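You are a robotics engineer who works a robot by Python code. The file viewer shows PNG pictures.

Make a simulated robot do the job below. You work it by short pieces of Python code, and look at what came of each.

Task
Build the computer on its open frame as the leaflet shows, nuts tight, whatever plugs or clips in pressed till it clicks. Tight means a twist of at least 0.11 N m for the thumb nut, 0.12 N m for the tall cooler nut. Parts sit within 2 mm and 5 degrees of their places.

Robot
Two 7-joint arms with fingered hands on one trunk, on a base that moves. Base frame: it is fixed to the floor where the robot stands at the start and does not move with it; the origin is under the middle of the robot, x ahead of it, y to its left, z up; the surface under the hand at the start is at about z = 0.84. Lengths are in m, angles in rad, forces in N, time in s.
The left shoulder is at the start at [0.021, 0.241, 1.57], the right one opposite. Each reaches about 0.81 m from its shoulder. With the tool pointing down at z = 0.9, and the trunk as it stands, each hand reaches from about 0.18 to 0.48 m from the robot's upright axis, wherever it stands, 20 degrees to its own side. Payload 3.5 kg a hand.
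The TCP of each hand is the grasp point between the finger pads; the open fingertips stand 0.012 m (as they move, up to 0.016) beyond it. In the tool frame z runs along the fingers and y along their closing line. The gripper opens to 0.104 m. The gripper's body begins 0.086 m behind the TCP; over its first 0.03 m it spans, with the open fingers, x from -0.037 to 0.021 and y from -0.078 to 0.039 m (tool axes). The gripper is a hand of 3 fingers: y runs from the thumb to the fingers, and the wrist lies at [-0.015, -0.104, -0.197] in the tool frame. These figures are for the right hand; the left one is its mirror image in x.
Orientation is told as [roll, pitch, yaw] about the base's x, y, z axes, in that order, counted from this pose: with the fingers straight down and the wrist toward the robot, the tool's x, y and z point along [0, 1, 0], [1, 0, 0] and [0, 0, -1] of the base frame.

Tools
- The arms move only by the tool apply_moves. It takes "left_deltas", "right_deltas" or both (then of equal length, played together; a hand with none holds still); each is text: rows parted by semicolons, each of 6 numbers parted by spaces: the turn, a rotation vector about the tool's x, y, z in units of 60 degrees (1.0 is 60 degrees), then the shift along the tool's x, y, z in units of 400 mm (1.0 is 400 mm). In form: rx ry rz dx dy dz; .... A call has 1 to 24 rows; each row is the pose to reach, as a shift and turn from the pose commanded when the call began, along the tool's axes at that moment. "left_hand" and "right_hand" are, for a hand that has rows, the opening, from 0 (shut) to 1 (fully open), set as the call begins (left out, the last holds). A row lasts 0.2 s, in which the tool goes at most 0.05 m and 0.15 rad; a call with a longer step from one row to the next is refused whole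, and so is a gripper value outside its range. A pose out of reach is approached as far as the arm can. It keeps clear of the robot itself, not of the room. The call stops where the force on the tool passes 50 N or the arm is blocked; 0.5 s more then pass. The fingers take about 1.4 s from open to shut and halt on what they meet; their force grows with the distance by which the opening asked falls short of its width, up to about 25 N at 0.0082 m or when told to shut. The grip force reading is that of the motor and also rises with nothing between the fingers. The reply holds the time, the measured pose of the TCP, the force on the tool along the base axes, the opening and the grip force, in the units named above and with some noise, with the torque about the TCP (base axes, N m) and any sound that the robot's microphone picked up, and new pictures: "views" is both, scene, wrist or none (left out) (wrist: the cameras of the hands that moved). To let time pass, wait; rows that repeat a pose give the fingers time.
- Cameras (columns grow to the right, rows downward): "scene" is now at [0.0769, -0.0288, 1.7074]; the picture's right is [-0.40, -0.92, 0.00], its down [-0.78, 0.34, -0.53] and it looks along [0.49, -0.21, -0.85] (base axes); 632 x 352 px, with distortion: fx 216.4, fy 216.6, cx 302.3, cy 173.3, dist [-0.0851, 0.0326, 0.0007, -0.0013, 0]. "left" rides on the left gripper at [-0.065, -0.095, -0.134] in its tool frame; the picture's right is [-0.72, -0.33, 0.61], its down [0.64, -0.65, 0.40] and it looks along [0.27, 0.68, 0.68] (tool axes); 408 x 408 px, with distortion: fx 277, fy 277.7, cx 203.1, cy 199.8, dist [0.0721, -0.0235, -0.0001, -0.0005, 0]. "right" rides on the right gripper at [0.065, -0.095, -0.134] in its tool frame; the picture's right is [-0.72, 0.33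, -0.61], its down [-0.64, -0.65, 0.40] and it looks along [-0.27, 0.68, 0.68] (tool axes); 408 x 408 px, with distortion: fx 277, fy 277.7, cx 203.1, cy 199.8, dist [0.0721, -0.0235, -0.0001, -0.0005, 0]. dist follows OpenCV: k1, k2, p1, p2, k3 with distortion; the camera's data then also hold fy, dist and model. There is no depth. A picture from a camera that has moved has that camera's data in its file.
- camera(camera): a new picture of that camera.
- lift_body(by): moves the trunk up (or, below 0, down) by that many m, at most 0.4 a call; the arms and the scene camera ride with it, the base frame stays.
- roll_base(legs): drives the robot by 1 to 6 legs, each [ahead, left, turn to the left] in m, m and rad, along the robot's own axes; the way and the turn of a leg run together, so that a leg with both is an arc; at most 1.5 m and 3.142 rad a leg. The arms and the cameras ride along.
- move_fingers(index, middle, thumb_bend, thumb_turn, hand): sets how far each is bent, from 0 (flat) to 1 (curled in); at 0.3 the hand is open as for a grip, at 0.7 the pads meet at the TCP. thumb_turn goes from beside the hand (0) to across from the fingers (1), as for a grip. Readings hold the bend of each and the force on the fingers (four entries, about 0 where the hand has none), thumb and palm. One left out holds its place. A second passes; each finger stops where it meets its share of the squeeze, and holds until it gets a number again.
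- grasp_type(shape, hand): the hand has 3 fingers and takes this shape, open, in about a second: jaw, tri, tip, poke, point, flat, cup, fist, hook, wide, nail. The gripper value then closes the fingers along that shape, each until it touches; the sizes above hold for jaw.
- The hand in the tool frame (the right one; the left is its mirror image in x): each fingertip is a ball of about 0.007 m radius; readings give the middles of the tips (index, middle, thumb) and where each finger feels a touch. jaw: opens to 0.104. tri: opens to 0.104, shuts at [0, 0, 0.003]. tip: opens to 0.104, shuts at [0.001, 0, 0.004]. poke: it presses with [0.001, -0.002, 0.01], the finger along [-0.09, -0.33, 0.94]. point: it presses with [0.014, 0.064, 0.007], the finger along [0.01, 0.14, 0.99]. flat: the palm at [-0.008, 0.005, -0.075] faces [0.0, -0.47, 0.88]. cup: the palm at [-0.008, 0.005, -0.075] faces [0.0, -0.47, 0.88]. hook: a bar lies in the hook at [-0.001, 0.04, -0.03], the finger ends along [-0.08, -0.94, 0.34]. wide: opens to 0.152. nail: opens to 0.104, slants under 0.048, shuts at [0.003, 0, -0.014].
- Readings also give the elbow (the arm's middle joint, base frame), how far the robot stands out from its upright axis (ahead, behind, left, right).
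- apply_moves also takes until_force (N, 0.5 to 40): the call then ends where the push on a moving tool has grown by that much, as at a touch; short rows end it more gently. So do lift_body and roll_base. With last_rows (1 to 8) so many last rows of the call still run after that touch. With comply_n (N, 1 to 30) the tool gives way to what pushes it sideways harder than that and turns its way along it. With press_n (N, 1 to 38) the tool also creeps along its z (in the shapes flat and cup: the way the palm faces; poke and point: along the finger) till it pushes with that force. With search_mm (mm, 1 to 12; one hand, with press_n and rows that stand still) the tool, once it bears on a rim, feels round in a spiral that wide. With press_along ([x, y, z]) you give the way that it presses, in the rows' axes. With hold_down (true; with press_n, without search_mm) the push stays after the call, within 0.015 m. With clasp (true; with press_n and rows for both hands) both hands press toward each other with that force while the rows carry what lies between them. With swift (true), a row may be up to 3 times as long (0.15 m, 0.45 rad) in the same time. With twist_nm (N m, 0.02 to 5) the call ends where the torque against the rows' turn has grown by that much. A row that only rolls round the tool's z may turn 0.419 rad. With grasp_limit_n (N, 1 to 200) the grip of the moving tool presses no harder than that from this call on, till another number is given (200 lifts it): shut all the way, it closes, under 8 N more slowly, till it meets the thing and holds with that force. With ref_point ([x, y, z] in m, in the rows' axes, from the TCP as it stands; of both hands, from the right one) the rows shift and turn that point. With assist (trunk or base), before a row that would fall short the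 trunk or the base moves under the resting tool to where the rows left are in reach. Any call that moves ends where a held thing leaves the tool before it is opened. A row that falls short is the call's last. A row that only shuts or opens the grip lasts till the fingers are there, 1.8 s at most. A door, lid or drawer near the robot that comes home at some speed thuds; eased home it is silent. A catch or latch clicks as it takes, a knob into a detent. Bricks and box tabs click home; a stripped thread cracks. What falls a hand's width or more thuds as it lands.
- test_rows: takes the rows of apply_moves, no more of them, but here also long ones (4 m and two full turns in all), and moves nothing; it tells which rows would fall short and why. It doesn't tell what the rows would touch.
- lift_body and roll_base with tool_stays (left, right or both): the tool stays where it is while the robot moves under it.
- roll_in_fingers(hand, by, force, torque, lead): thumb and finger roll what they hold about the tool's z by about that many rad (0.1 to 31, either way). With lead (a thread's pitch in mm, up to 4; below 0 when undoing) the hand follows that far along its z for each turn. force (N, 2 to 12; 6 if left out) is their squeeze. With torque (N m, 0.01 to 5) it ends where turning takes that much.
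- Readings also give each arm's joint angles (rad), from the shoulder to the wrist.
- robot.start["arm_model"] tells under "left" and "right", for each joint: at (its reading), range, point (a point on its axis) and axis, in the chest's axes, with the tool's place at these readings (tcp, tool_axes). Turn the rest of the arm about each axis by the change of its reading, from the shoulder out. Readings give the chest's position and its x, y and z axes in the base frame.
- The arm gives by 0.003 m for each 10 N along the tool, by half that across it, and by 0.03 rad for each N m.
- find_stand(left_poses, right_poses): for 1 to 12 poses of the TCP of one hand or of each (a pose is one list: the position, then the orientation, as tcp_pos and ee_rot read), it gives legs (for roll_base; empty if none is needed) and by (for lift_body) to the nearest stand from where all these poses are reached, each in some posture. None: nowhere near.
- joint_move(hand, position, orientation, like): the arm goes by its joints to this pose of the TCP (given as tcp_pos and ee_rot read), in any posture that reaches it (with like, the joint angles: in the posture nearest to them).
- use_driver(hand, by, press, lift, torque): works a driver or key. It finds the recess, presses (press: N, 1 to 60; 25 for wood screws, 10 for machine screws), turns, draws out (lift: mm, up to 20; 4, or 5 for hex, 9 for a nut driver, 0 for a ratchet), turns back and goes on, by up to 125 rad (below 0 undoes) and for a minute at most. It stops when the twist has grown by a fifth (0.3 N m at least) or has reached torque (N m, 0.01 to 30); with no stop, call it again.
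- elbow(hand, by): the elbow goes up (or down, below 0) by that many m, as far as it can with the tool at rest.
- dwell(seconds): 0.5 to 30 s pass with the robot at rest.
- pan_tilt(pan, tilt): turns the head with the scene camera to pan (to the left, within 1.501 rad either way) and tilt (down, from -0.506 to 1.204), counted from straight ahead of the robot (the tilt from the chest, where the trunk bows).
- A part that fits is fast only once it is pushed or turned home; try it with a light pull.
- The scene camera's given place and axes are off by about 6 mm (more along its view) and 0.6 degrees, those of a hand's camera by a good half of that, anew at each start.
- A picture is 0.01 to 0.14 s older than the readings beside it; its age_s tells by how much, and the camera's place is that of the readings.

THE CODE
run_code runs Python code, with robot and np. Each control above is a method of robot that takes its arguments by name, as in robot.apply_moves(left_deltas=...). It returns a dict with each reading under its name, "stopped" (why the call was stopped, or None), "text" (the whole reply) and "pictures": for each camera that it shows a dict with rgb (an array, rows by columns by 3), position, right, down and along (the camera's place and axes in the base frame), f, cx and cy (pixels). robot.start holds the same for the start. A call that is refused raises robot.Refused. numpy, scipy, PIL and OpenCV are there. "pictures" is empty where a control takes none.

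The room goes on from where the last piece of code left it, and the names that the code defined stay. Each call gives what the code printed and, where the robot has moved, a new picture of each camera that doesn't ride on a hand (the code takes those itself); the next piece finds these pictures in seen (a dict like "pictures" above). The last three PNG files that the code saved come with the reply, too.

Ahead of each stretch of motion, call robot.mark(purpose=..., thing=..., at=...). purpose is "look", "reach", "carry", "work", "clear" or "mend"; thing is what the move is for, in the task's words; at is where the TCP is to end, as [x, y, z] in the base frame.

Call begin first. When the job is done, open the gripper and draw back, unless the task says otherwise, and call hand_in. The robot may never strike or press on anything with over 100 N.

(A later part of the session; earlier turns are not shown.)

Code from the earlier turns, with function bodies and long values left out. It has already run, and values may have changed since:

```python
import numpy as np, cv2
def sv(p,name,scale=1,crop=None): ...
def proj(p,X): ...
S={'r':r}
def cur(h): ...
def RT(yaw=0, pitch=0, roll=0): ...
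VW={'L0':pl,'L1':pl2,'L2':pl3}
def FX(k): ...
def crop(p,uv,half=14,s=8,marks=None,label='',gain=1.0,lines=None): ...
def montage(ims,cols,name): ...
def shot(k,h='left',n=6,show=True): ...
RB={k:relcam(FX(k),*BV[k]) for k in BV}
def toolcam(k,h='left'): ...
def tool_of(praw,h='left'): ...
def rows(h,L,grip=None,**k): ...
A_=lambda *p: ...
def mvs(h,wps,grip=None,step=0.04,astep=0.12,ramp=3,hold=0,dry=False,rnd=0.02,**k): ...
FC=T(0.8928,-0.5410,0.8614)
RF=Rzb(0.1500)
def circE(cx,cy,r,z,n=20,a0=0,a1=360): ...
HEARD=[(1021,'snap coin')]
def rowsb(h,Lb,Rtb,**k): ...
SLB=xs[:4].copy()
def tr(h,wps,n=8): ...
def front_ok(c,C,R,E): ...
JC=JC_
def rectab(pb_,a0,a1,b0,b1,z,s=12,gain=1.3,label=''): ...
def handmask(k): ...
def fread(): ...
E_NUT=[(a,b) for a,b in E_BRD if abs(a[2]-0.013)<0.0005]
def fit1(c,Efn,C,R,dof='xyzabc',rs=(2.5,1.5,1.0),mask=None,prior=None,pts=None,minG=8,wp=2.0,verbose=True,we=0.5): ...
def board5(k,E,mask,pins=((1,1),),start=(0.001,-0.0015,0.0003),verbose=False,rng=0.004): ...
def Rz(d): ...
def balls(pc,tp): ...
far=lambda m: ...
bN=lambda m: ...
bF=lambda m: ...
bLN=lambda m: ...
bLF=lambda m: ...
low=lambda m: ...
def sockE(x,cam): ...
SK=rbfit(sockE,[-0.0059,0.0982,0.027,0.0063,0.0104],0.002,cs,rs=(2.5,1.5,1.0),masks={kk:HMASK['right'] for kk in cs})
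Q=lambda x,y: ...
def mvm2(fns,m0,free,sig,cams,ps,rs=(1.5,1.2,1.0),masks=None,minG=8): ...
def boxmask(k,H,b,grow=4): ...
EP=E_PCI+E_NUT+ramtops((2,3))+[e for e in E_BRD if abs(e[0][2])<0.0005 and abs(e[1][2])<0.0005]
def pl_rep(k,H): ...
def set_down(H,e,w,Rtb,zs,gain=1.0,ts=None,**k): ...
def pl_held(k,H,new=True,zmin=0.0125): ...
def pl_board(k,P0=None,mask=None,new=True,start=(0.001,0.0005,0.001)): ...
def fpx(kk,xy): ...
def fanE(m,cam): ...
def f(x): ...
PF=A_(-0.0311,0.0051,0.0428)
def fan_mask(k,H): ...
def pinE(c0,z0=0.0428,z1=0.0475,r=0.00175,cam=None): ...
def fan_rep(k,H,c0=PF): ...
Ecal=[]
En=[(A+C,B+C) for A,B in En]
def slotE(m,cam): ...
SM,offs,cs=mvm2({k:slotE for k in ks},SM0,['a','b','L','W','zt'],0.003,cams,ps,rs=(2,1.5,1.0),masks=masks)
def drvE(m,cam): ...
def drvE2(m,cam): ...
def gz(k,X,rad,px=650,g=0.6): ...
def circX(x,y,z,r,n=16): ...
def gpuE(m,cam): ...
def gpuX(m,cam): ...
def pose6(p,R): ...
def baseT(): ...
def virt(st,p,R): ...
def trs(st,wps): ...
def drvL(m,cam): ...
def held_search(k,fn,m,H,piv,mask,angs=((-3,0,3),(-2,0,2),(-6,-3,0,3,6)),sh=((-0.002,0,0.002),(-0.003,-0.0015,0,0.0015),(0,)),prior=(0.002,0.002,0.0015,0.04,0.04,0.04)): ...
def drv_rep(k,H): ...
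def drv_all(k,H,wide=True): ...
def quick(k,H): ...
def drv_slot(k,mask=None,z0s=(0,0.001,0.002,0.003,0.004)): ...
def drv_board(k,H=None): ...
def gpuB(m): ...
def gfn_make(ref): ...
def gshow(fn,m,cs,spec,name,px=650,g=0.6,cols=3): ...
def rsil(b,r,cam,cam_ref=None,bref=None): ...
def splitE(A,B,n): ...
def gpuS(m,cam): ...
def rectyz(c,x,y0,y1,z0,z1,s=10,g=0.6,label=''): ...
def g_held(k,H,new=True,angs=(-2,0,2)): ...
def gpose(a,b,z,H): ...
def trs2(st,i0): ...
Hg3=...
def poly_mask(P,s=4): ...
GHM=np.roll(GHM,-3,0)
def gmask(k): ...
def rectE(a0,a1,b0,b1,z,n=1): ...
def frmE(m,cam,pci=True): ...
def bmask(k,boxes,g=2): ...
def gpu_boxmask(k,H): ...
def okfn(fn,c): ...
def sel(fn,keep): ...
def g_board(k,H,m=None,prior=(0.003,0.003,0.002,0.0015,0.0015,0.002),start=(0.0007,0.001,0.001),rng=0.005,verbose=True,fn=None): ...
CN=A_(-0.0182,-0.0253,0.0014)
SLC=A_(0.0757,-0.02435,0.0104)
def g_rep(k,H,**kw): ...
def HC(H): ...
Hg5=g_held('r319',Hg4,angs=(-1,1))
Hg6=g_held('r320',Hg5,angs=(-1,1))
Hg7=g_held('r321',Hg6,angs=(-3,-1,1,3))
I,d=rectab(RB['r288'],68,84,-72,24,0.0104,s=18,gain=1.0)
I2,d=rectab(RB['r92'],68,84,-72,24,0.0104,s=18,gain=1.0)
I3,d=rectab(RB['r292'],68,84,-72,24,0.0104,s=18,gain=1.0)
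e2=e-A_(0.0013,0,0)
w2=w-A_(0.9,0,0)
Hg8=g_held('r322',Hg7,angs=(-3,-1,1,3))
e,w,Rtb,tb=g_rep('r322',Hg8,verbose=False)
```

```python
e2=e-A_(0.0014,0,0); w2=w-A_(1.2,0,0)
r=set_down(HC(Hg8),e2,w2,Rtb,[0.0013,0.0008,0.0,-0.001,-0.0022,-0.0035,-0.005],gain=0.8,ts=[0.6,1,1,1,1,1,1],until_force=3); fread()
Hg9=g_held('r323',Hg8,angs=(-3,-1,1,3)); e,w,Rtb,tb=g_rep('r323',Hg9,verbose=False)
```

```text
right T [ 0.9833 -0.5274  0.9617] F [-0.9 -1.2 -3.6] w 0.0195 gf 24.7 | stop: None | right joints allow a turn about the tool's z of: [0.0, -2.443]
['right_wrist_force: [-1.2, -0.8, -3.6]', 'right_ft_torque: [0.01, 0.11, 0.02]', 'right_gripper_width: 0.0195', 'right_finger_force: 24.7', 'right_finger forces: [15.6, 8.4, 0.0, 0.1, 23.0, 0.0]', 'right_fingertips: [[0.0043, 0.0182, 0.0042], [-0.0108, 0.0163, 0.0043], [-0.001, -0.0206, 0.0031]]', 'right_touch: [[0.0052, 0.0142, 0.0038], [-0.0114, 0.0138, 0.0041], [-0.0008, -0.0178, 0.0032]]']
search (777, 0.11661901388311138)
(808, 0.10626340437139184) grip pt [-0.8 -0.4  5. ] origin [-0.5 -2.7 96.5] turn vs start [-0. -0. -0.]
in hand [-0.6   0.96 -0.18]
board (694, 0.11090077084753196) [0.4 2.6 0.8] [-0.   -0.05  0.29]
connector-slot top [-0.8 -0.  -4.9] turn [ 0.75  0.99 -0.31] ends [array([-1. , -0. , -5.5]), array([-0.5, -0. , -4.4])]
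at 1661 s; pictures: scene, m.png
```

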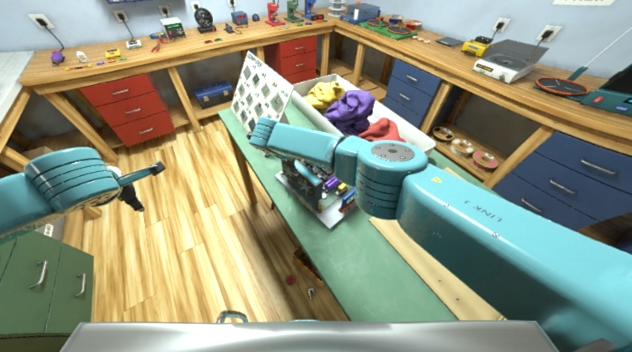

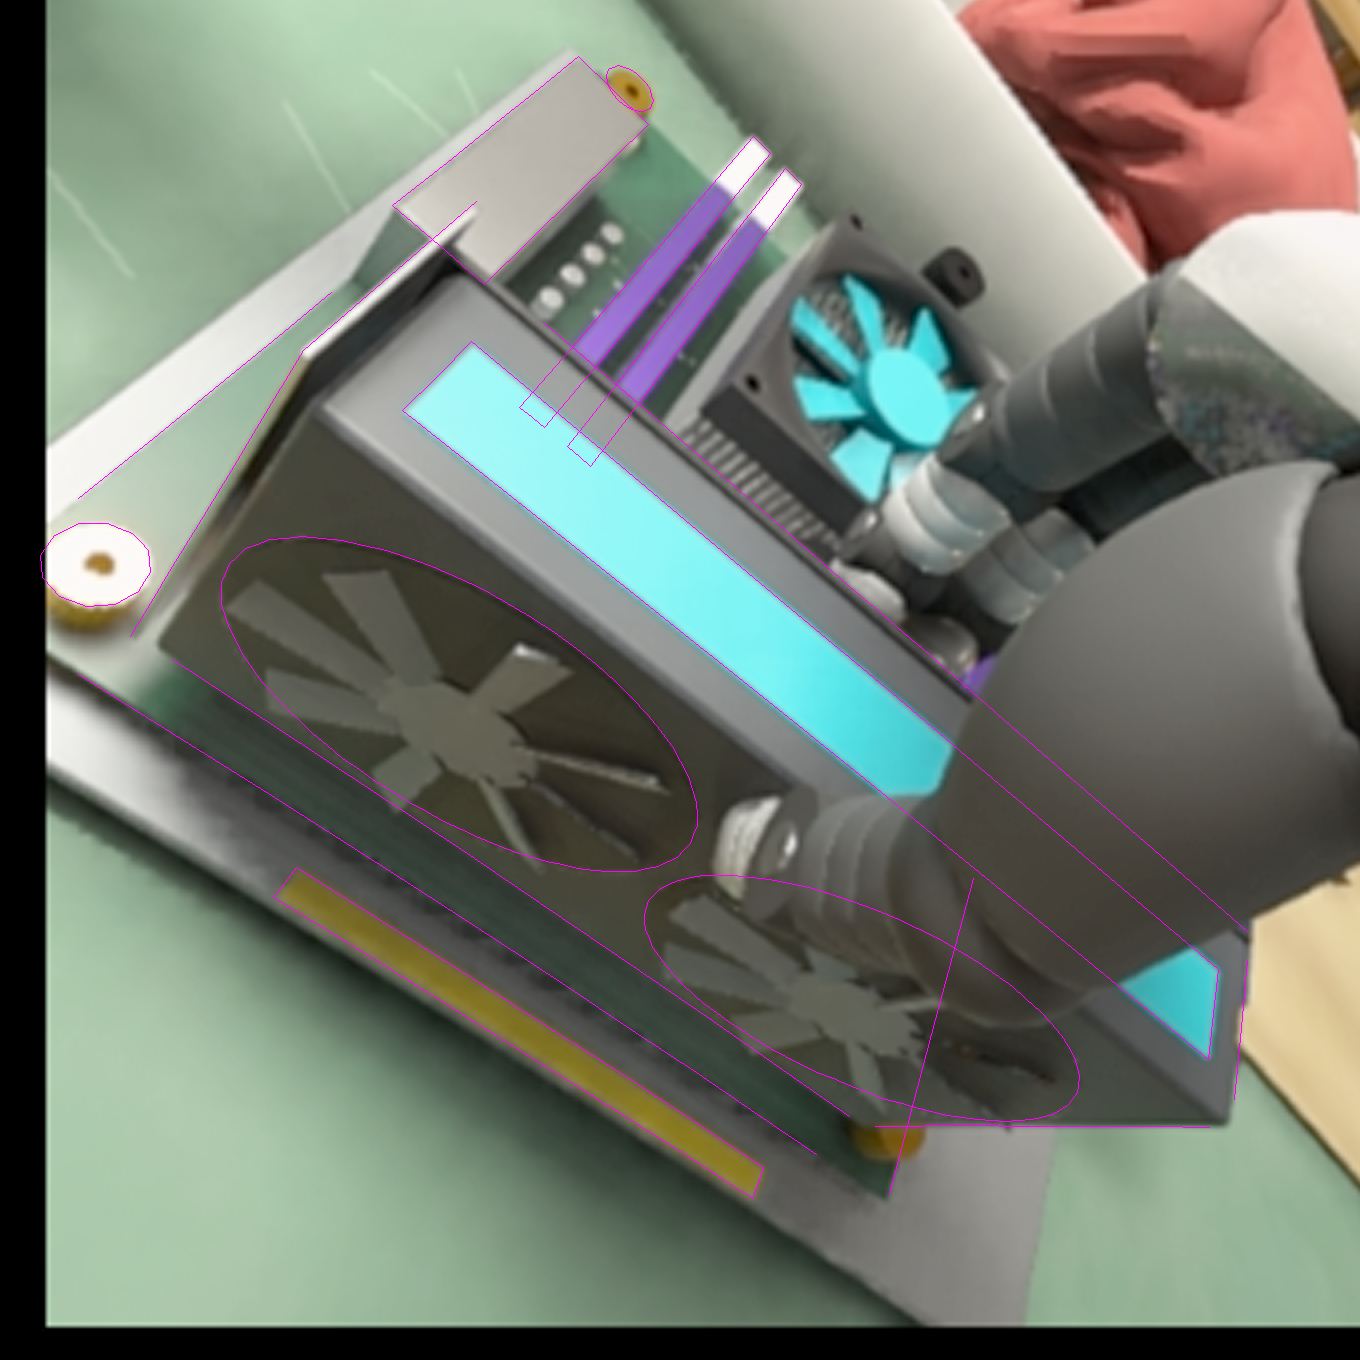

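```python
robot.mark(purpose='work',thing='graphics card',at=list(map(float,cur('right')[0]-A_(0,0,0.004))))
wv=A_(-0.7,0,0)
Lr=[(*(Rtb.T@(wv*t)),*(Rtb.T@A_(da*1e-3,-0.0004*t,0))) for t,da in ((0.4,-0.4),(0.8,-0.6),(1,-0.5),(1,-0.2),(1,0),(1,0.2),(1,0.3),(1,0.3),(1,0.3),(1,0.3))]
r=rows('right',Lr,ref_point=list(map(float,HC(Hg9)[0])),press_n=12); fread()
Hg10=g_held('r324',Hg9,angs=(-1,1)); e,w,Rtb,tb=g_rep('r324',Hg10,verbose=False)
```

```text
>>>> heard: snap
right T [ 0.9814 -0.5277  0.9585] F [-3.  -0.6  8.6] w 0.0197 gf 24.6 | stop: None | right joints allow a turn about the tool's z of: [0.0, -1.745] / heard: snap
['right_wrist_force: [-3.0, 0.4, 8.6]', 'right_mean force: [-3.06, 2.19, 8.4]', 'right_ft_torque: [-0.01, 0.02, 0.04]', 'right_gripper_width: 0.0197', 'right_finger_force: 24.6', 'right_finger forces: [17.7, 9.5, 0.0, 0.0, 23.3, 0.1]', 'right_fingertips: [[0.0043, 0.0182, 0.0042], [-0.0108, 0.0163, 0.0043], [-0.001, -0.0206, 0.0031]]', 'right_touch: [[0.0049, 0.0143, 0.0042], [-0.0111, 0.0139, 0.0043], [-0.0007, -0.017, 0.0031]]']
search (805, 0.11241809341885806)
(802, 0.10229356053661504) grip pt [-1.1 -0.1  4.2] origin [-0.9 -4.3 95.7] turn vs start [ 0.  0. -0.]
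in hand [ 0.65  0.89 -0.25]
board (698, 0.11304929165644326) [-0.2  2.3  1.6] [-0.01 -0.02  0.23]
connector-slot top [-0.9 -0.4 -8.5] turn [-0.03  0.04 -0.18] ends [array([-1. , -0.4, -8.5]), array([-0.8, -0.4, -8.5])]
at 1664 s; pictures: scene, m.png
```

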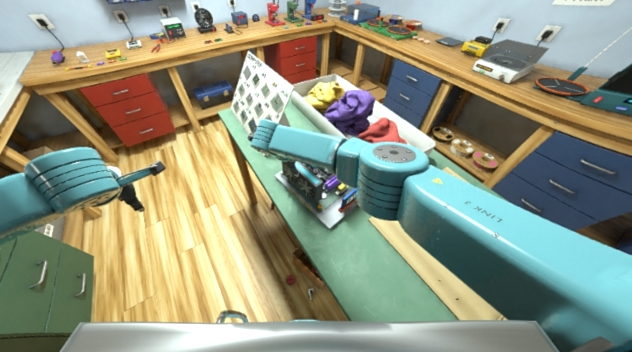

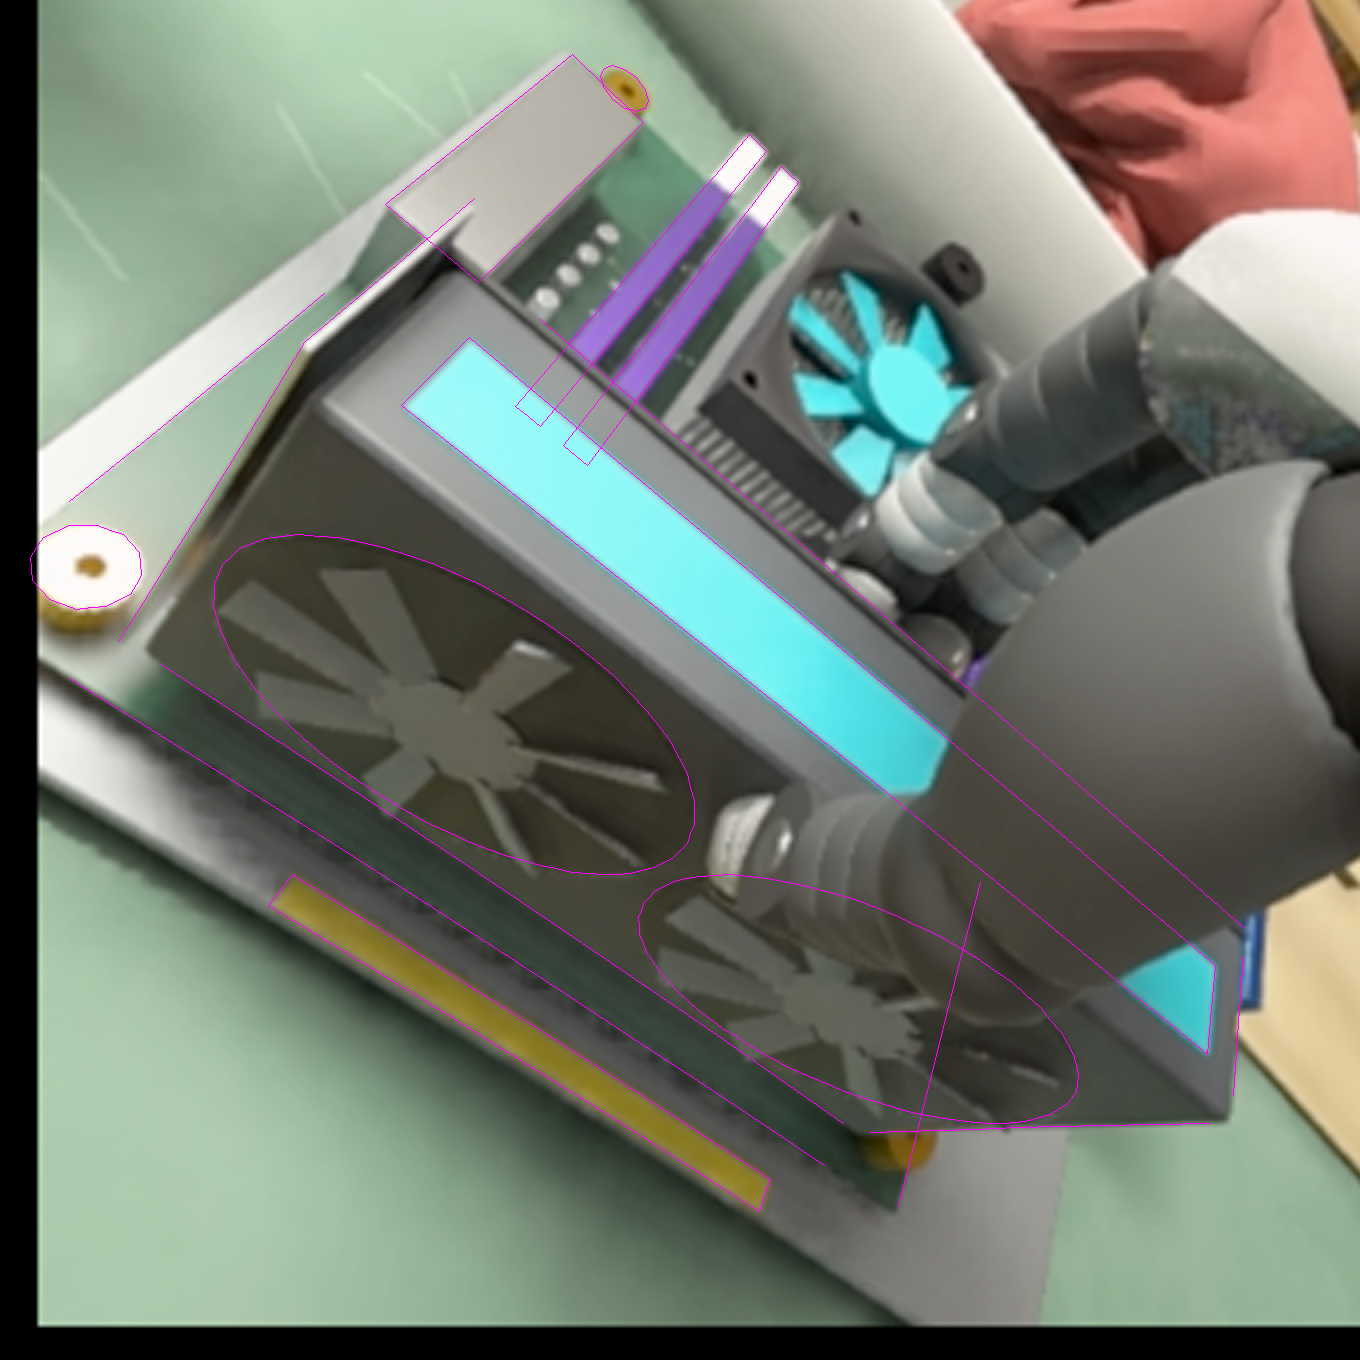

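```python
p,R=cur('right')
robot.mark(purpose='clear',thing='graphics card',at=list(map(float,p+A_(0,0,0.05))))
r=rowsb('right',[(-0.8,0.4,2.5),(-1.4,0.6,4.5),(-1.5,0.6,5),(-1.5,0.6,5.5),(-1.5,0.6,12),(-1.5,0.6,28),(-1.5,0.6,44),(-1.5,0.6,54)],Rtb,grip=0.6); fread()
shot('r325','right',n=8,show=False); sv(VW['r325'],'a.png',3)
X=A_(-0.03,0.068,0.035); ks4=[]
for k,c in RB.items():
    if not k.startswith('r') or not k[1:].isdigit() or int(k[1:])<178: continue
    d=X-c['position']
    if d@c['along']/np.linalg.norm(d)<0.6: continue
    uv=proj(c,X)
    if 0<uv[0]<408 and 0<uv[1]<408: ks4.append(k)
print(ks4)
```

```text
right T [ 0.9814 -0.5261  1.0078] F [ 0.1  0.3 -0.5] w 0.0621 gf 0.2 | stop: None | right joints allow a turn about the tool's z of: [0.175, -2.443]
['right_wrist_force: [0.2, 0.3, -0.5]', 'right_ft_torque: [0.0, 0.0, 0.0]', 'right_gripper_width: 0.0621', 'right_finger_force: 0.2', 'right_finger forces: [0.0, 0.0, 0.0, 0.1, 0.0, 0.1]', 'right_fingertips: [[0.0058, 0.0378, 0.0041], [-0.0109, 0.0369, 0.0038], [-0.0002, -0.0389, 0.0028]]']
['r178', 'r179', 'r183', 'r184', 'r185', 'r186', 'r187', 'r188', 'r189', 'r190', 'r191', 'r192', 'r193', 'r194', 'r195', 'r196', 'r197', 'r198', 'r199', 'r202', 'r203', 'r204', 'r205', 'r206', 'r207', 'r226', 'r227', 'r228', 'r229', 'r234', 'r235', 'r236', 'r247', 'r248', 'r249', 'r250', 'r251', 'r252', 'r253', 'r254', 'r255', 'r256', 'r257', 'r258', 'r260', 'r261', 'r269', 'r273', 'r274', 'r275', 'r276', 'r277', 'r278', 'r279', 'r280', 'r281', 'r282', 'r287', 'r288', 'r289', 'r290', 'r291', 'r283', 'r299', 'r300', 'r301', 'r302', 'r304', 'r305', 'r306', 'r307', 'r308', 'r309', 'r310', 'r311', 'r312', 'r292', 'r293', 'r318', 'r319', 'r320', 'r321', 'r322', 'r323', 'r324']
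at 1666 s; pictures: scene, a.png
```

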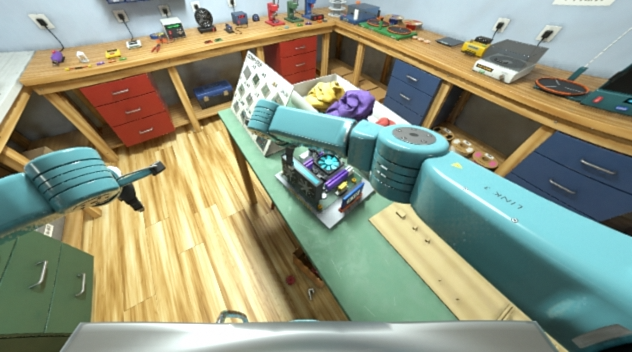

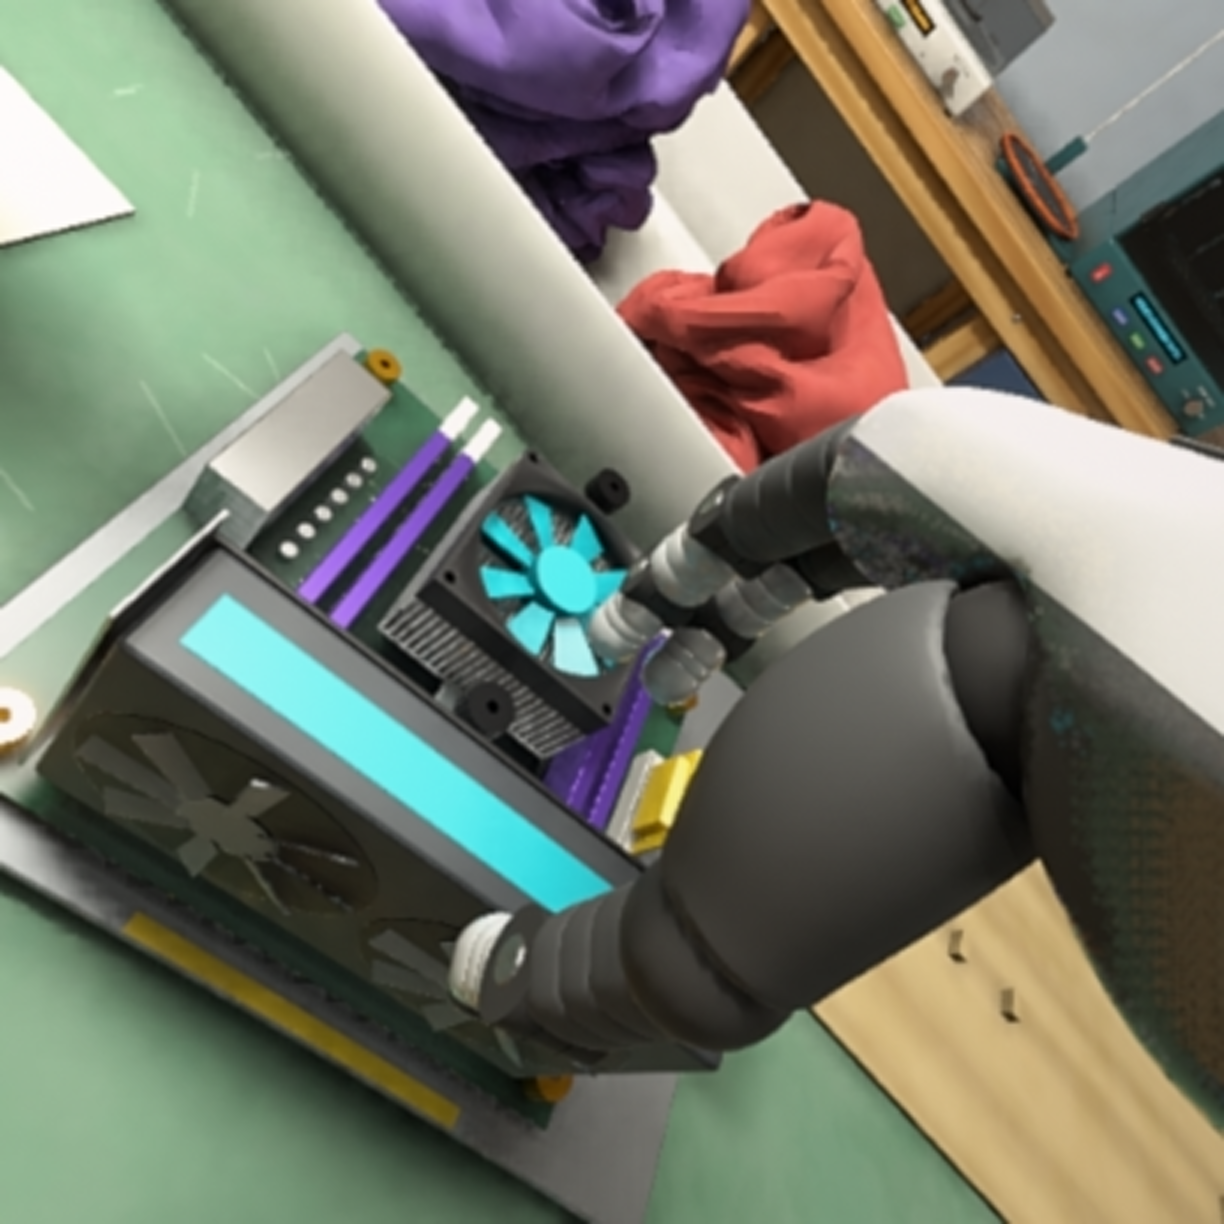

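```python
def stickE(x,cam):
    b,z0,z1=x; E=[]; a0,a1=-0.0939,0.0327
    for s in(1,-1): E+=splitE(A_(a0,b+s*0.0032,z0),A_(a1,b+s*0.0032,z1),4)
    E+=[(A_(a0,b-0.0032,z0),A_(a0,b+0.0032,z0)),(A_(a1,b-0.0032,z1),A_(a1,b+0.0032,z1))]
    return E
def stick_b(k,j):
    c=RB[k]; best=None; mk=handmask(k)|JC
    for db in(-0.002,-0.001,0,0.001):
        E=front_ok(c,np.zeros(3),np.eye(3),stickE((SLB[j]+db,0.035,0.035),None))
        if not E: return None
        try: C,R=fit1(c,lambda cam:E,np.zeros(3),np.eye(3),'xy',rs=(1.5,1.0),prior=[0.001,0.002],mask=mk,minG=20,verbose=False)
        except Exception: continue
        sc=fit1.q[0]/(0.25+fit1.q[1])
        if best is None or sc>best[0]: best=(sc,round((db+C[1])*1e3,1),round(C[0]*1e3,1),fit1.q[0])
    return best and best[1:]
board5('r317',EP+sum(Ecal[2:],[])+slotE(SM,A_(0.2,0.2,0.25)),GHM|gpu_boxmask('r317',Hg3),pins=(),start=(0.0005,0.001,0.001),rng=0.005)
for k in ['r199','r202','r207','r226','r229','r234','r247','r250','r260','r269','r273','r274','r277','r279','r280','r281','r282','r283','r287','r292','r293','r312','r317']:
    print(k,(RB[k]['position']*1e3).round(0),stick_b(k,2),stick_b(k,3))
```

```text
board5 (533, 0.17061264389097175) [-0.8  1.5  0.4] [ 0.06 -0.06  0.33]
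r199 [ 58.  -2. 176.] (np.float64(0.0), np.float64(-0.3), 107) (np.float64(-0.5), np.float64(-0.4), 31)
r202 [ 59. -60. 187.] (np.float64(0.0), np.float64(0.0), 54) (np.float64(-0.9), np.float64(0.0), 48)
r207 [ 60. -58. 167.] (np.float64(-0.3), np.float64(0.0), 42) (np.float64(-1.6), np.float64(0.0), 58)
r226 [  2.  62. 201.] (np.float64(0.3), np.float64(-0.1), 190) (np.float64(-0.2), np.float64(0.0), 176)
r229 [  1.  68. 188.] (np.float64(0.3), np.float64(0.0), 191) (np.float64(-0.5), np.float64(-0.1), 159)
r234 [  9.  99. 194.] (np.float64(0.3), np.float64(0.2), 179) (np.float64(-0.3), np.float64(0.4), 157)
r247 [ 39.  61. 164.] (np.float64(0.3), np.float64(-0.0), 142) (np.float64(-0.6), np.float64(0.1), 134)
r250 [ 40.  55. 160.] (np.float64(0.4), np.float64(0.1), 145) (np.float64(-0.5), np.float64(0.1), 140)
r260 [ -2.  69. 184.] (np.float64(0.3), np.float64(0.0), 176) (np.float64(-0.5), np.float64(-0.1), 179)
r269 [124.  66. 218.] (np.float64(0.2), np.float64(-0.0), 53) (np.float64(-0.4), np.float64(0.1), 195)
r273 [ 62. 188. 193.] (np.float64(0.3), np.float64(-0.0), 57) (np.float64(-0.5), np.float64(0.1), 60)
r274 [ 64. 180. 175.] (np.float64(0.4), np.float64(-0.0), 63) (np.float64(-0.7), np.float64(0.1), 66)
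r277 [ 64. 183. 166.] (np.float64(0.4), np.float64(0.0), 60) (np.float64(-0.4), np.float64(0.1), 64)
r279 [ 65. 184. 163.] (np.float64(0.3), np.float64(0.0), 58) (np.float64(-0.5), np.float64(0.0), 64)
r280 [ 62. 184. 190.] (np.float64(0.5), np.float64(-0.1), 67) (np.float64(-1.7), np.float64(0.0), 66)
r281 [ 60. 185. 187.] (np.float64(0.2), np.float64(-0.1), 59) (np.float64(-1.8), np.float64(0.0), 61)
r282 [ 61. 188. 177.] (np.float64(0.2), np.float64(-0.0), 58) (np.float64(-1.8), np.float64(0.1), 62)
r283 [ 60. 189. 220.] (np.float64(0.5), np.float64(-0.1), 71) (np.float64(-1.5), np.float64(0.1), 75)
r287 [ 33.  96. 231.] (np.float64(0.3), np.float64(-0.3), 264) (np.float64(-1.8), np.float64(-0.0), 173)
r292 [ 29.  99. 216.] (np.float64(0.3), np.float64(0.1), 242) (np.float64(-1.8), np.float64(-0.3), 180)
r293 [ 17. 179. 217.] (np.float64(0.4), np.float64(-0.4), 148) (np.float64(-1.7), np.float64(-0.3), 154)
r312 [ 87. 243. 196.] (np.float64(0.5), np.float64(-0.1), 83) (np.float64(-1.7), np.float64(-0.1), 82)
r317 [186. 210. 252.] (np.float64(0.3), np.float64(0.2), 85) (np.float64(-1.7), np.float64(0.1), 100)
at 1666 s; pictures: none, as the robot has not moved
```

```python
k='r325'; c=FX(k)
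Cg=FC+RF@(SLC+A_(-0.0009,-0.0004,-0.0085)-CN)
pt,Rt=tool_of(VW[k],'right'); Hx=(Rt.T@(Cg+RF@A_(0,0.002,0.001)-pt),Rt.T@RF)
GHM0=GHM.copy(); GHM=handmask(k)|GHM0
Hx=g_held(k,Hx,new=False,angs=(0,)); e,w,Rtb,tb=g_rep(k,Hx,verbose=False); GHM=GHM0
print(stick_b('r325',0),stick_b('r325',1),stick_b('r325',2),stick_b('r325',3))
for k in ['r178','r179','r183','r185','r187','r190','r195','r199','r202','r207','r226','r234','r247','r260','r269','r273','r283','r287','r292','r318','r324']:
    print(k,(RB[k]['position']*1e3).round(0),[stick_b(k,j) and (float(stick_b(k,j)[0]),stick_b(k,j)[2]) for j in (0,1)])
```

```text
search (566, 0.11584797728660495)
(571, 0.11020779966086976) grip pt [ 0.8  0.1 53.3] origin [  2.3  -3.9 144.8] turn vs start [-0.   0.1 -0. ]
in hand [ 0.48  1.7  -0.5 ]
board (687, 0.10474956572977559) [0.1 1.2 2.1] [-0.   -0.05  0.25]
connector-slot top [-1.1 -0.9 -9.6] turn [-0.71 -0.13  0.04] ends [array([-1.1, -0.9, -9.1]), array([ -1.2,  -0.9, -10.1])]
(np.float64(-1.1), np.float64(0.8), 121) (np.float64(-1.6), np.float64(0.8), 120) (np.float64(-2.0), np.float64(0.0), 0) (np.float64(-2.0), np.float64(0.0), 0)
r178 [ 27. 160. 180.] [(-0.4, 108), (-0.8, 105)]
r179 [ 26. 158. 175.] [(-0.2, 109), (-0.7, 105)]
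r183 [ 34. 150. 209.] [(-0.4, 94), (-1.0, 97)]
r185 [ 29. 148. 178.] [(-0.4, 93), (-0.7, 95)]
r187 [ 28. 149. 178.] [(-0.6, 95), (-0.9, 97)]
r190 [ 28. 148. 184.] [(-0.8, 102), (-1.0, 105)]
r195 [ 28. 149. 179.] [(-0.5, 103), (-1.0, 102)]
r199 [ 58.  -2. 176.] [(-1.1, 124), (-1.5, 156)]
r202 [ 59. -60. 187.] [(-1.3, 255), (-1.6, 286)]
r207 [ 60. -58. 167.] [(-1.2, 275), (-1.5, 282)]
r226 [  2.  62. 201.] [(-0.3, 266), (-0.9, 257)]
r234 [  9.  99. 194.] [(-0.6, 281), (-1.1, 280)]
r247 [ 39.  61. 164.] [(-0.3, 284), (-1.0, 269)]
r260 [ -2.  69. 184.] [(-0.3, 285), (-1.0, 280)]
r269 [124.  66. 218.] [(-0.9, 48), (-1.2, 45)]
r273 [ 62. 188. 193.] [(-0.0, 68), (-0.9, 62)]
r283 [ 60. 189. 220.] [(-0.1, 73), (-0.8, 70)]
r287 [ 33.  96. 231.] [(-0.8, 93), (-1.5, 97)]
r292 [ 29.  99. 216.] [(-0.5, 110), (-1.2, 80)]
r318 [185. -65. 243.] [(-1.0, 81), (-1.2, 76)]
r324 [180. -68. 224.] [(-1.0, 91), (-1.1, 78)]
at 1666 s; pictures: m.png
```

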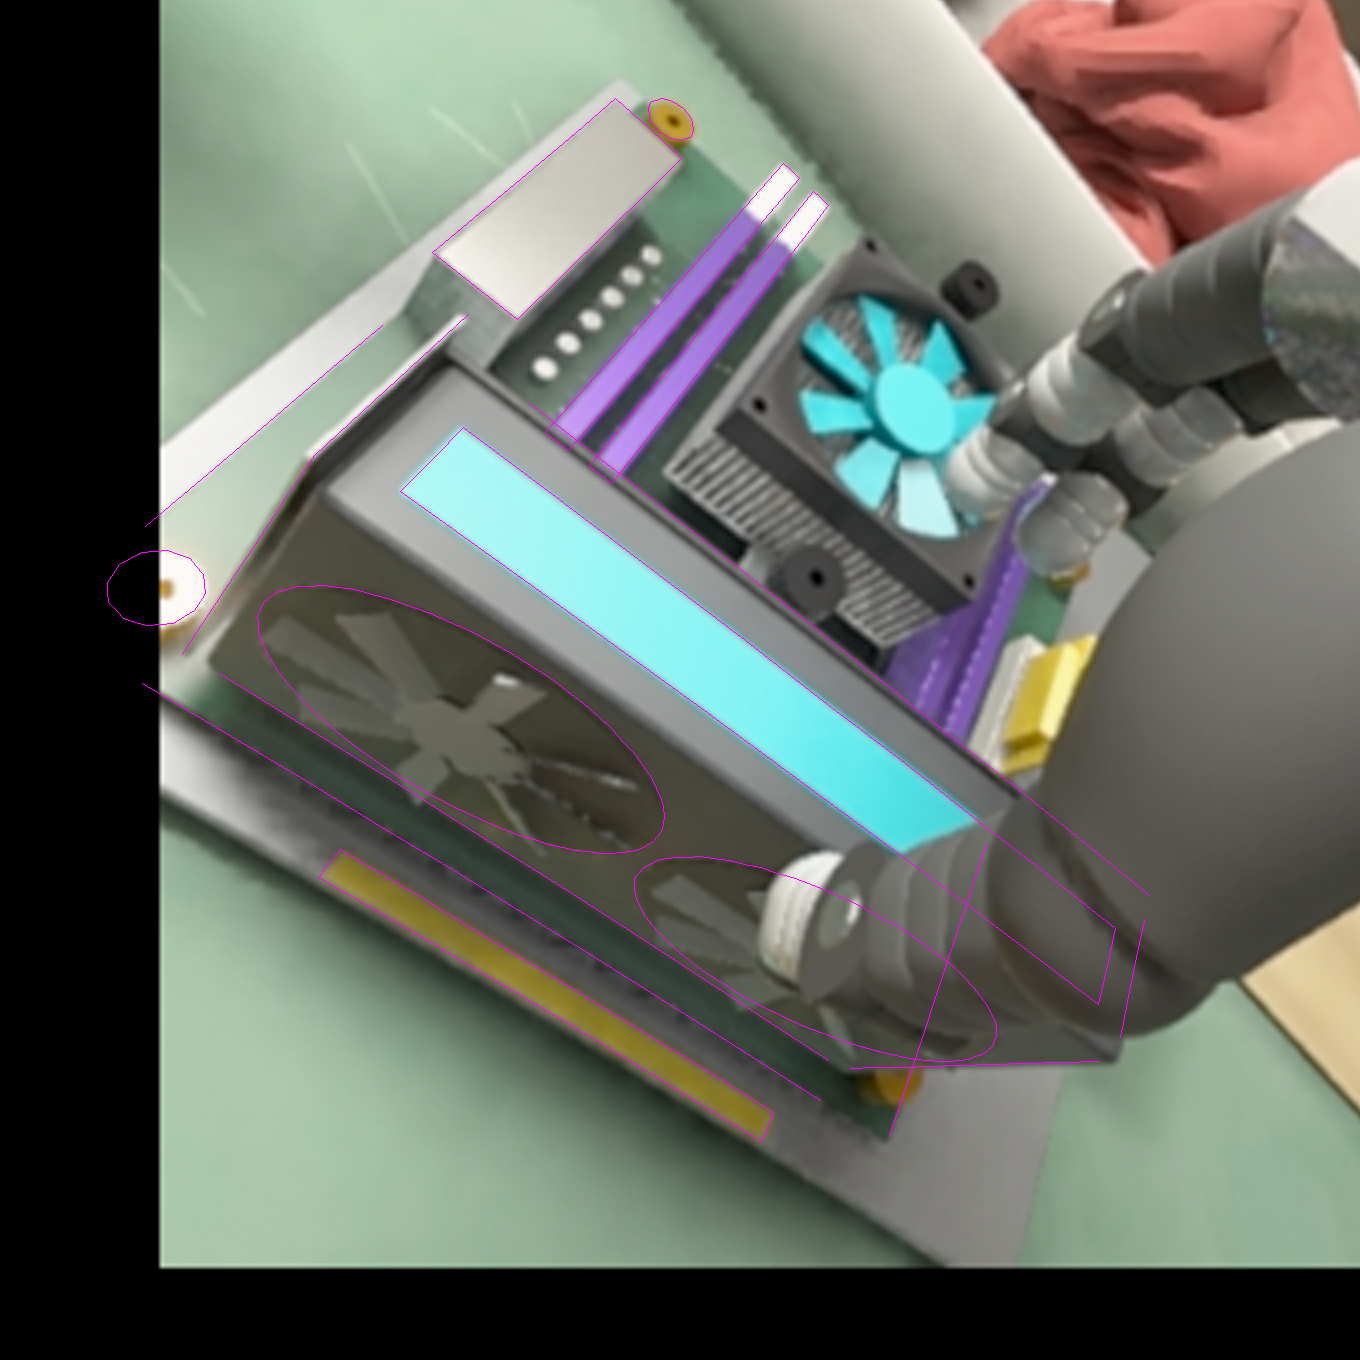

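```python
print(HEARD)
for i in range(136,200):
    k='r%d'%i
    if k in RB:
        c=RB[k]; t=VW[k].get('time',None)
        print(k,t,(c['position']*1e3).round(0),[(lambda s:s and (float(s[0]),s[2]))(stick_b(k,j)) for j in range(4)])
```

```text
[(1021, 'snap coin'), (1043.0, 'heard: snap'), (1066.5, 'heard: snap'), (1120.1, 'heard: snap'), (1162.1, 'heard: snap'), (1209.3, 'heard: snap'), (1561.5, 'heard: snap'), (1583.0, 'heard: snap'), (1663.6, 'heard: snap')]
r138 None [ 36.  33. 185.] [(-2.3, 66), (-0.0, 69), (-2.0, 0), None]
r139 None [ 29.  31. 183.] [(-1.0, 6), (1.5, 97), (-2.0, 0), None]
r140 None [ 29.  33. 175.] [(-0.4, 67), (-1.6, 69), (-2.0, 0), None]
r141 None [ 29.  31. 170.] [(-2.8, 125), (-0.1, 69), None, None]
r142 None [ 29.  33. 161.] [(-0.9, 117), (1.0, 7), None, None]
r153 None [ 28.  44. 171.] [(-1.3, 81), (-2.0, 0), (-2.0, 0), (-2.0, 0)]
r154 None [ 38.  42. 164.] [(-0.7, 137), (0.0, 6), (-2.0, 0), (-2.0, 0)]
r155 None [ 39.  41. 154.] [(-0.7, 129), (-2.8, 53), (-2.0, 0), None]
r156 None [ 38.  40. 159.] [(-0.5, 122), (-0.1, 44), (-2.0, 0), None]
r157 None [ 35.  40. 160.] [(-0.6, 119), (-1.1, 54), (-2.0, 0), None]
r158 None [ 34.  39. 160.] [(-0.3, 65), (-3.0, 39), (-2.0, 0), None]
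r159 None [ 30.  36. 193.] [(-0.9, 93), (-2.4, 68), (-2.0, 0), (-2.0, 0)]
r160 None [-21.  42. 198.] [(-1.1, 137), (-2.7, 71), (-2.0, 0), (-2.0, 0)]
r161 None [-24.  46. 181.] [(-1.3, 260), (-0.2, 124), (-2.0, 0), (-2.0, 0)]
r162 None [ 30.  45. 188.] [(-1.1, 128), (0.0, 69), (-2.0, 0), (-2.0, 0)]
r163 None [ 30.  45. 174.] [(-0.5, 126), (-1.2, 141), (-2.0, 0), (-2.0, 0)]
r167 None [ 33. 155. 187.] [(-0.2, 96), (-0.7, 96), (-1.6, 122), (-2.0, 6)]
r168 None [ 35. 160. 180.] [(-0.2, 92), (-0.7, 94), (1.8, 111), (1.0, 6)]
r169 None [ 37. 161. 168.] [(-0.4, 95), (-0.7, 96), (2.0, 57), (-2.6, 28)]
r170 None [ 44. 163. 167.] [(-0.4, 94), (-0.8, 96), (-3.1, 70), (-3.3, 59)]
r171 None [ 45. 164. 160.] [(-0.5, 96), (-0.9, 97), (-3.0, 34), (-2.3, 87)]
r172 None [ 47. 163. 159.] [(-0.5, 95), (-0.9, 96), (-2.9, 33), (-2.4, 89)]
r173 None [ 47. 163. 159.] [(-0.5, 95), (-0.9, 96), (-2.9, 33), (-1.9, 77)]
r174 None [-24. 166. 198.] [(-0.6, 183), (-0.9, 190), (1.3, 81), (-2.1, 145)]
r175 None [-24. 158. 186.] [(-0.3, 193), (-0.8, 196), (1.6, 99), (-2.2, 153)]
r176 None [-24. 160. 185.] [(-0.2, 193), (-0.7, 198), (-0.8, 96), (-2.0, 157)]
r177 None [-25. 161. 178.] [(-0.2, 196), (-0.7, 201), (0.3, 100), (-2.8, 281)]
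r178 None [ 27. 160. 180.] [(-0.4, 108), (-0.8, 105), (-2.7, 59), (-2.8, 144)]
r179 None [ 26. 158. 175.] [(-0.2, 109), (-0.7, 105), (0.2, 63), (-0.0, 138)]
r183 None [ 34. 150. 209.] [(-0.4, 94), (-1.0, 97), (-1.5, 32), (-1.0, 138)]
r184 None [ 29. 148. 182.] [(-0.8, 93), (-1.0, 95), (-1.0, 6), (-1.3, 134)]
r185 None [ 29. 148. 178.] [(-0.4, 93), (-0.7, 95), (-3.3, 68), (-1.1, 116)]
r186 None [ 29. 148. 178.] [(-0.3, 94), (-0.8, 95), (-3.3, 68), (-1.1, 116)]
r187 None [ 28. 149. 178.] [(-0.6, 95), (-0.9, 97), (-3.3, 44), (-0.2, 125)]
r188 None [ 73. 151. 208.] [(-0.6, 42), (-1.0, 45), (-2.4, 25), (-0.2, 63)]
r189 None [ 73. 148. 186.] [(-0.5, 39), (-0.8, 38), (0.1, 19), (0.1, 37)]
r190 None [ 28. 148. 184.] [(-0.8, 102), (-1.0, 105), (-3.2, 72), (-0.2, 142)]
r191 None [ 27. 152. 179.] [(-0.5, 104), (-1.2, 104), (-1.3, 68), (-0.2, 149)]
r192 None [ 28. 144. 185.] [(-0.5, 103), (-1.0, 104), (-0.7, 74), (-0.2, 147)]
r193 None [ 28. 144. 181.] [(-0.4, 102), (-0.9, 104), (-0.4, 75), (-0.3, 145)]
r194 None [ 28. 145. 179.] [(-0.3, 102), (-0.8, 104), (-0.1, 76), (-0.1, 149)]
r195 None [ 28. 149. 179.] [(-0.5, 103), (-1.0, 102), (0.2, 74), (-0.2, 143)]
r196 None [ 28. 150. 175.] [(-0.8, 103), (-0.9, 104), (1.1, 74), (-0.0, 150)]
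r197 None [ 61.  -5. 196.] [(-1.3, 122), (-1.5, 155), (-1.3, 211), (-0.5, 38)]
r198 None [ 59.  -5. 181.] [(-1.2, 131), (-1.5, 164), (0.0, 101), (-0.5, 28)]
r199 None [ 58.  -2. 176.] [(-1.1, 124), (-1.5, 156), (0.0, 107), (-0.5, 31)]
at 1666 s; pictures: none, as the robot has not moved
```

```python
RF1=RF@Rz(0.2); FC1=FC+RF@A_(0.0002,0.0015,0.0012)
def bt(a,b,z): return FC1+RF1@A_(a,b,z)
Rh=RT(8.9)
wps=[(bt(0.035,0.035,0.142),Rh),(bt(-0.02,0.068,0.11),Rh),(bt(-0.029,0.0712,0.063),Rh)]
ok=mvs('right',wps,dry=True,step=0.03); print(tr('right',wps+[(bt(-0.029,0.074,0.033),Rh)]))
if ok:
    robot.mark(purpose='mend',thing='RAM stick',at=list(map(float,bt(-0.029,0.0712,0.045))))
    r=mvs('right',wps,step=0.03,grip=0.0,grasp_limit_n=25); fread()
    shot('r326','right',n=8,show=False); sv(VW['r326'],'a.png',3)
```

```text
rows 9 max step 0.027 0.007 every row is in reach
(3, 'every row is in reach\nright fingertips at the last pose, as now bent (base frame): [[0.608, -0.728, 0.891], [0.611, -0.711, 0.891], [0.685, -0.736, 0.892]]')
right T [ 0.8515 -0.4726  0.9229] F [ 0.6  0.8 -0.2] w 0.0077 gf 0.0 | stop: None | right joints allow a turn about the tool's z of: [0.349, -1.396]
   err mm [-1.5  1.3 -2.7] deg 0.29
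['right_wrist_force: [0.8, 0.6, -0.2]', 'right_ft_torque: [-0.03, -0.01, 0.02]', 'right_gripper_width: 0.0077', 'right_finger_force: 0.0', 'right_finger forces: [0.0, 0.1, 0.0, 0.1, 0.0, 0.0]', 'right_fingertips: [[0.0057, 0.0094, 0.0027], [-0.0118, 0.0113, 0.0038], [-0.0002, -0.0121, 0.0035]]']
at 1668 s; pictures: scene, a.png
```

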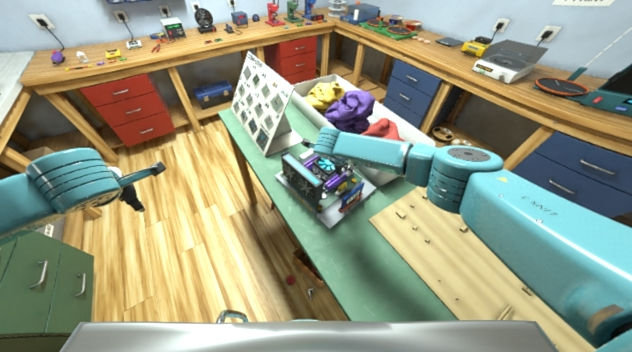

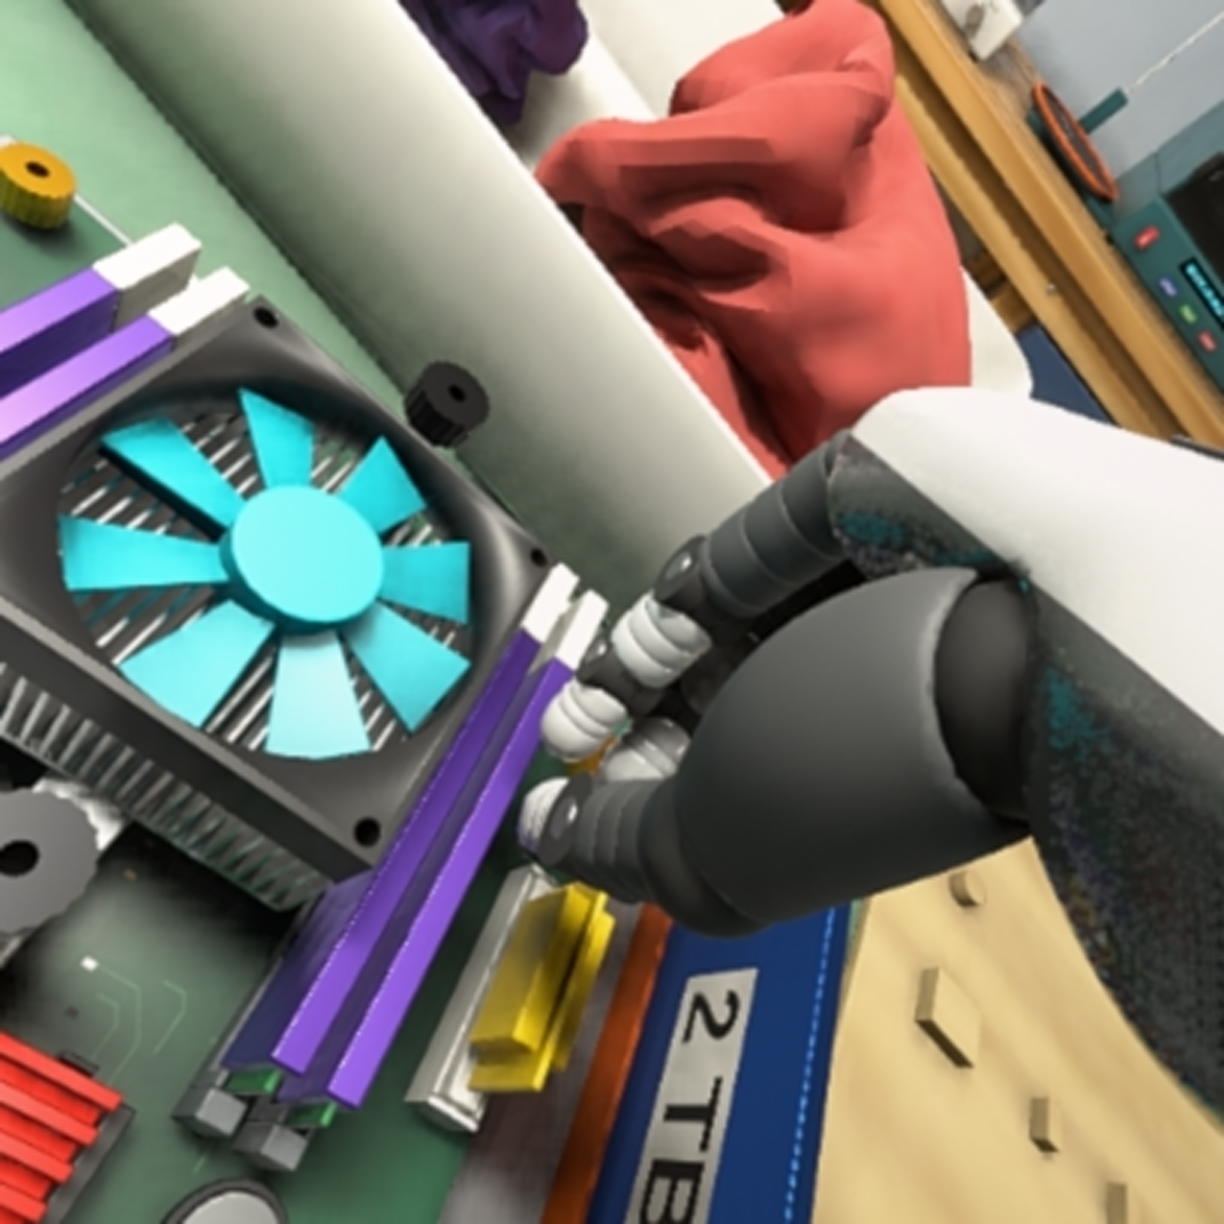

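```python
def fanTop():
    c0=PF+A_(0,0,0.0148); E=rectE(c0[0]-0.0398,c0[0]+0.0398,c0[1]-0.0398,c0[1]+0.0398,c0[2])
    for s in(1,-1):
        for t in(1,-1): E+=circE(c0[0]+s*0.0357,c0[1]+t*0.0357,0.0023,c0[2],8)
    return E
ER=E_NUT+sum(Ecal[:3],[])+En+fanTop()+sockE(SK,A_(0.06,0.0,0.2))
def ram_rep(k,new=True):
    if new: shot(k,'right',n=8,show=False)
    pb,tb,Rtb=board5(k,ER,JC,pins=(),start=(0.0002,0.0015,0.0012),rng=0.005)
    tp=np.array(S['r']['right_fingertips']); print('tips on board',((tb+tp@Rtb.T)*1e3).round(1).tolist(),'stick 3,4',stick_b(k,2),stick_b(k,3))
    E=front_ok(pb,np.zeros(3),np.eye(3),ER+stickE((SLB[3]-0.0003,0.035,0.035),None))
    L=[proj(pb,np.array([A,B])) for A,B in E]+balls(toolcam(k,'right'),tp)
    crop(pb,proj(pb,A_(-0.015,0.06,0.035)),130,5,gain=1.2,lines=L).save('m.png'); return tb,Rtb
tb,Rtb=ram_rep('r326',new=False)
C,R=drv_slot('r326',mask=JC,z0s=(0,0.001,0.002)); import shutil; shutil.copy('m.png','b.png'); tb,Rtb=ram_rep('r326',new=False)
```

```text
board5 (1033, 0.2908095951003842) [-0.   1.2  1.9] [-0.04 -0.18  0.23]
tips on board [[-38.3, 66.6, 58.6], [-40.2, 84.1, 57.6], [-16.8, 72.5, 57.6]] stick 3,4 (np.float64(0.3), np.float64(-0.2), 231) (np.float64(-1.9), np.float64(-0.2), 235)
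r326 (169, 0.17774586424974334) drive-seat [0.3 0.4 2.4] [0.21 0.49 0.02] ends z [2.0, 2.9]
board5 (1033, 0.2908095951003842) [-0.   1.2  1.9] [-0.04 -0.18  0.23]
tips on board [[-38.3, 66.6, 58.6], [-40.2, 84.1, 57.6], [-16.8, 72.5, 57.6]] stick 3,4 (np.float64(0.3), np.float64(-0.2), 231) (np.float64(-1.9), np.float64(-0.2), 235)
at 1668 s; pictures: b.png, m.png
```

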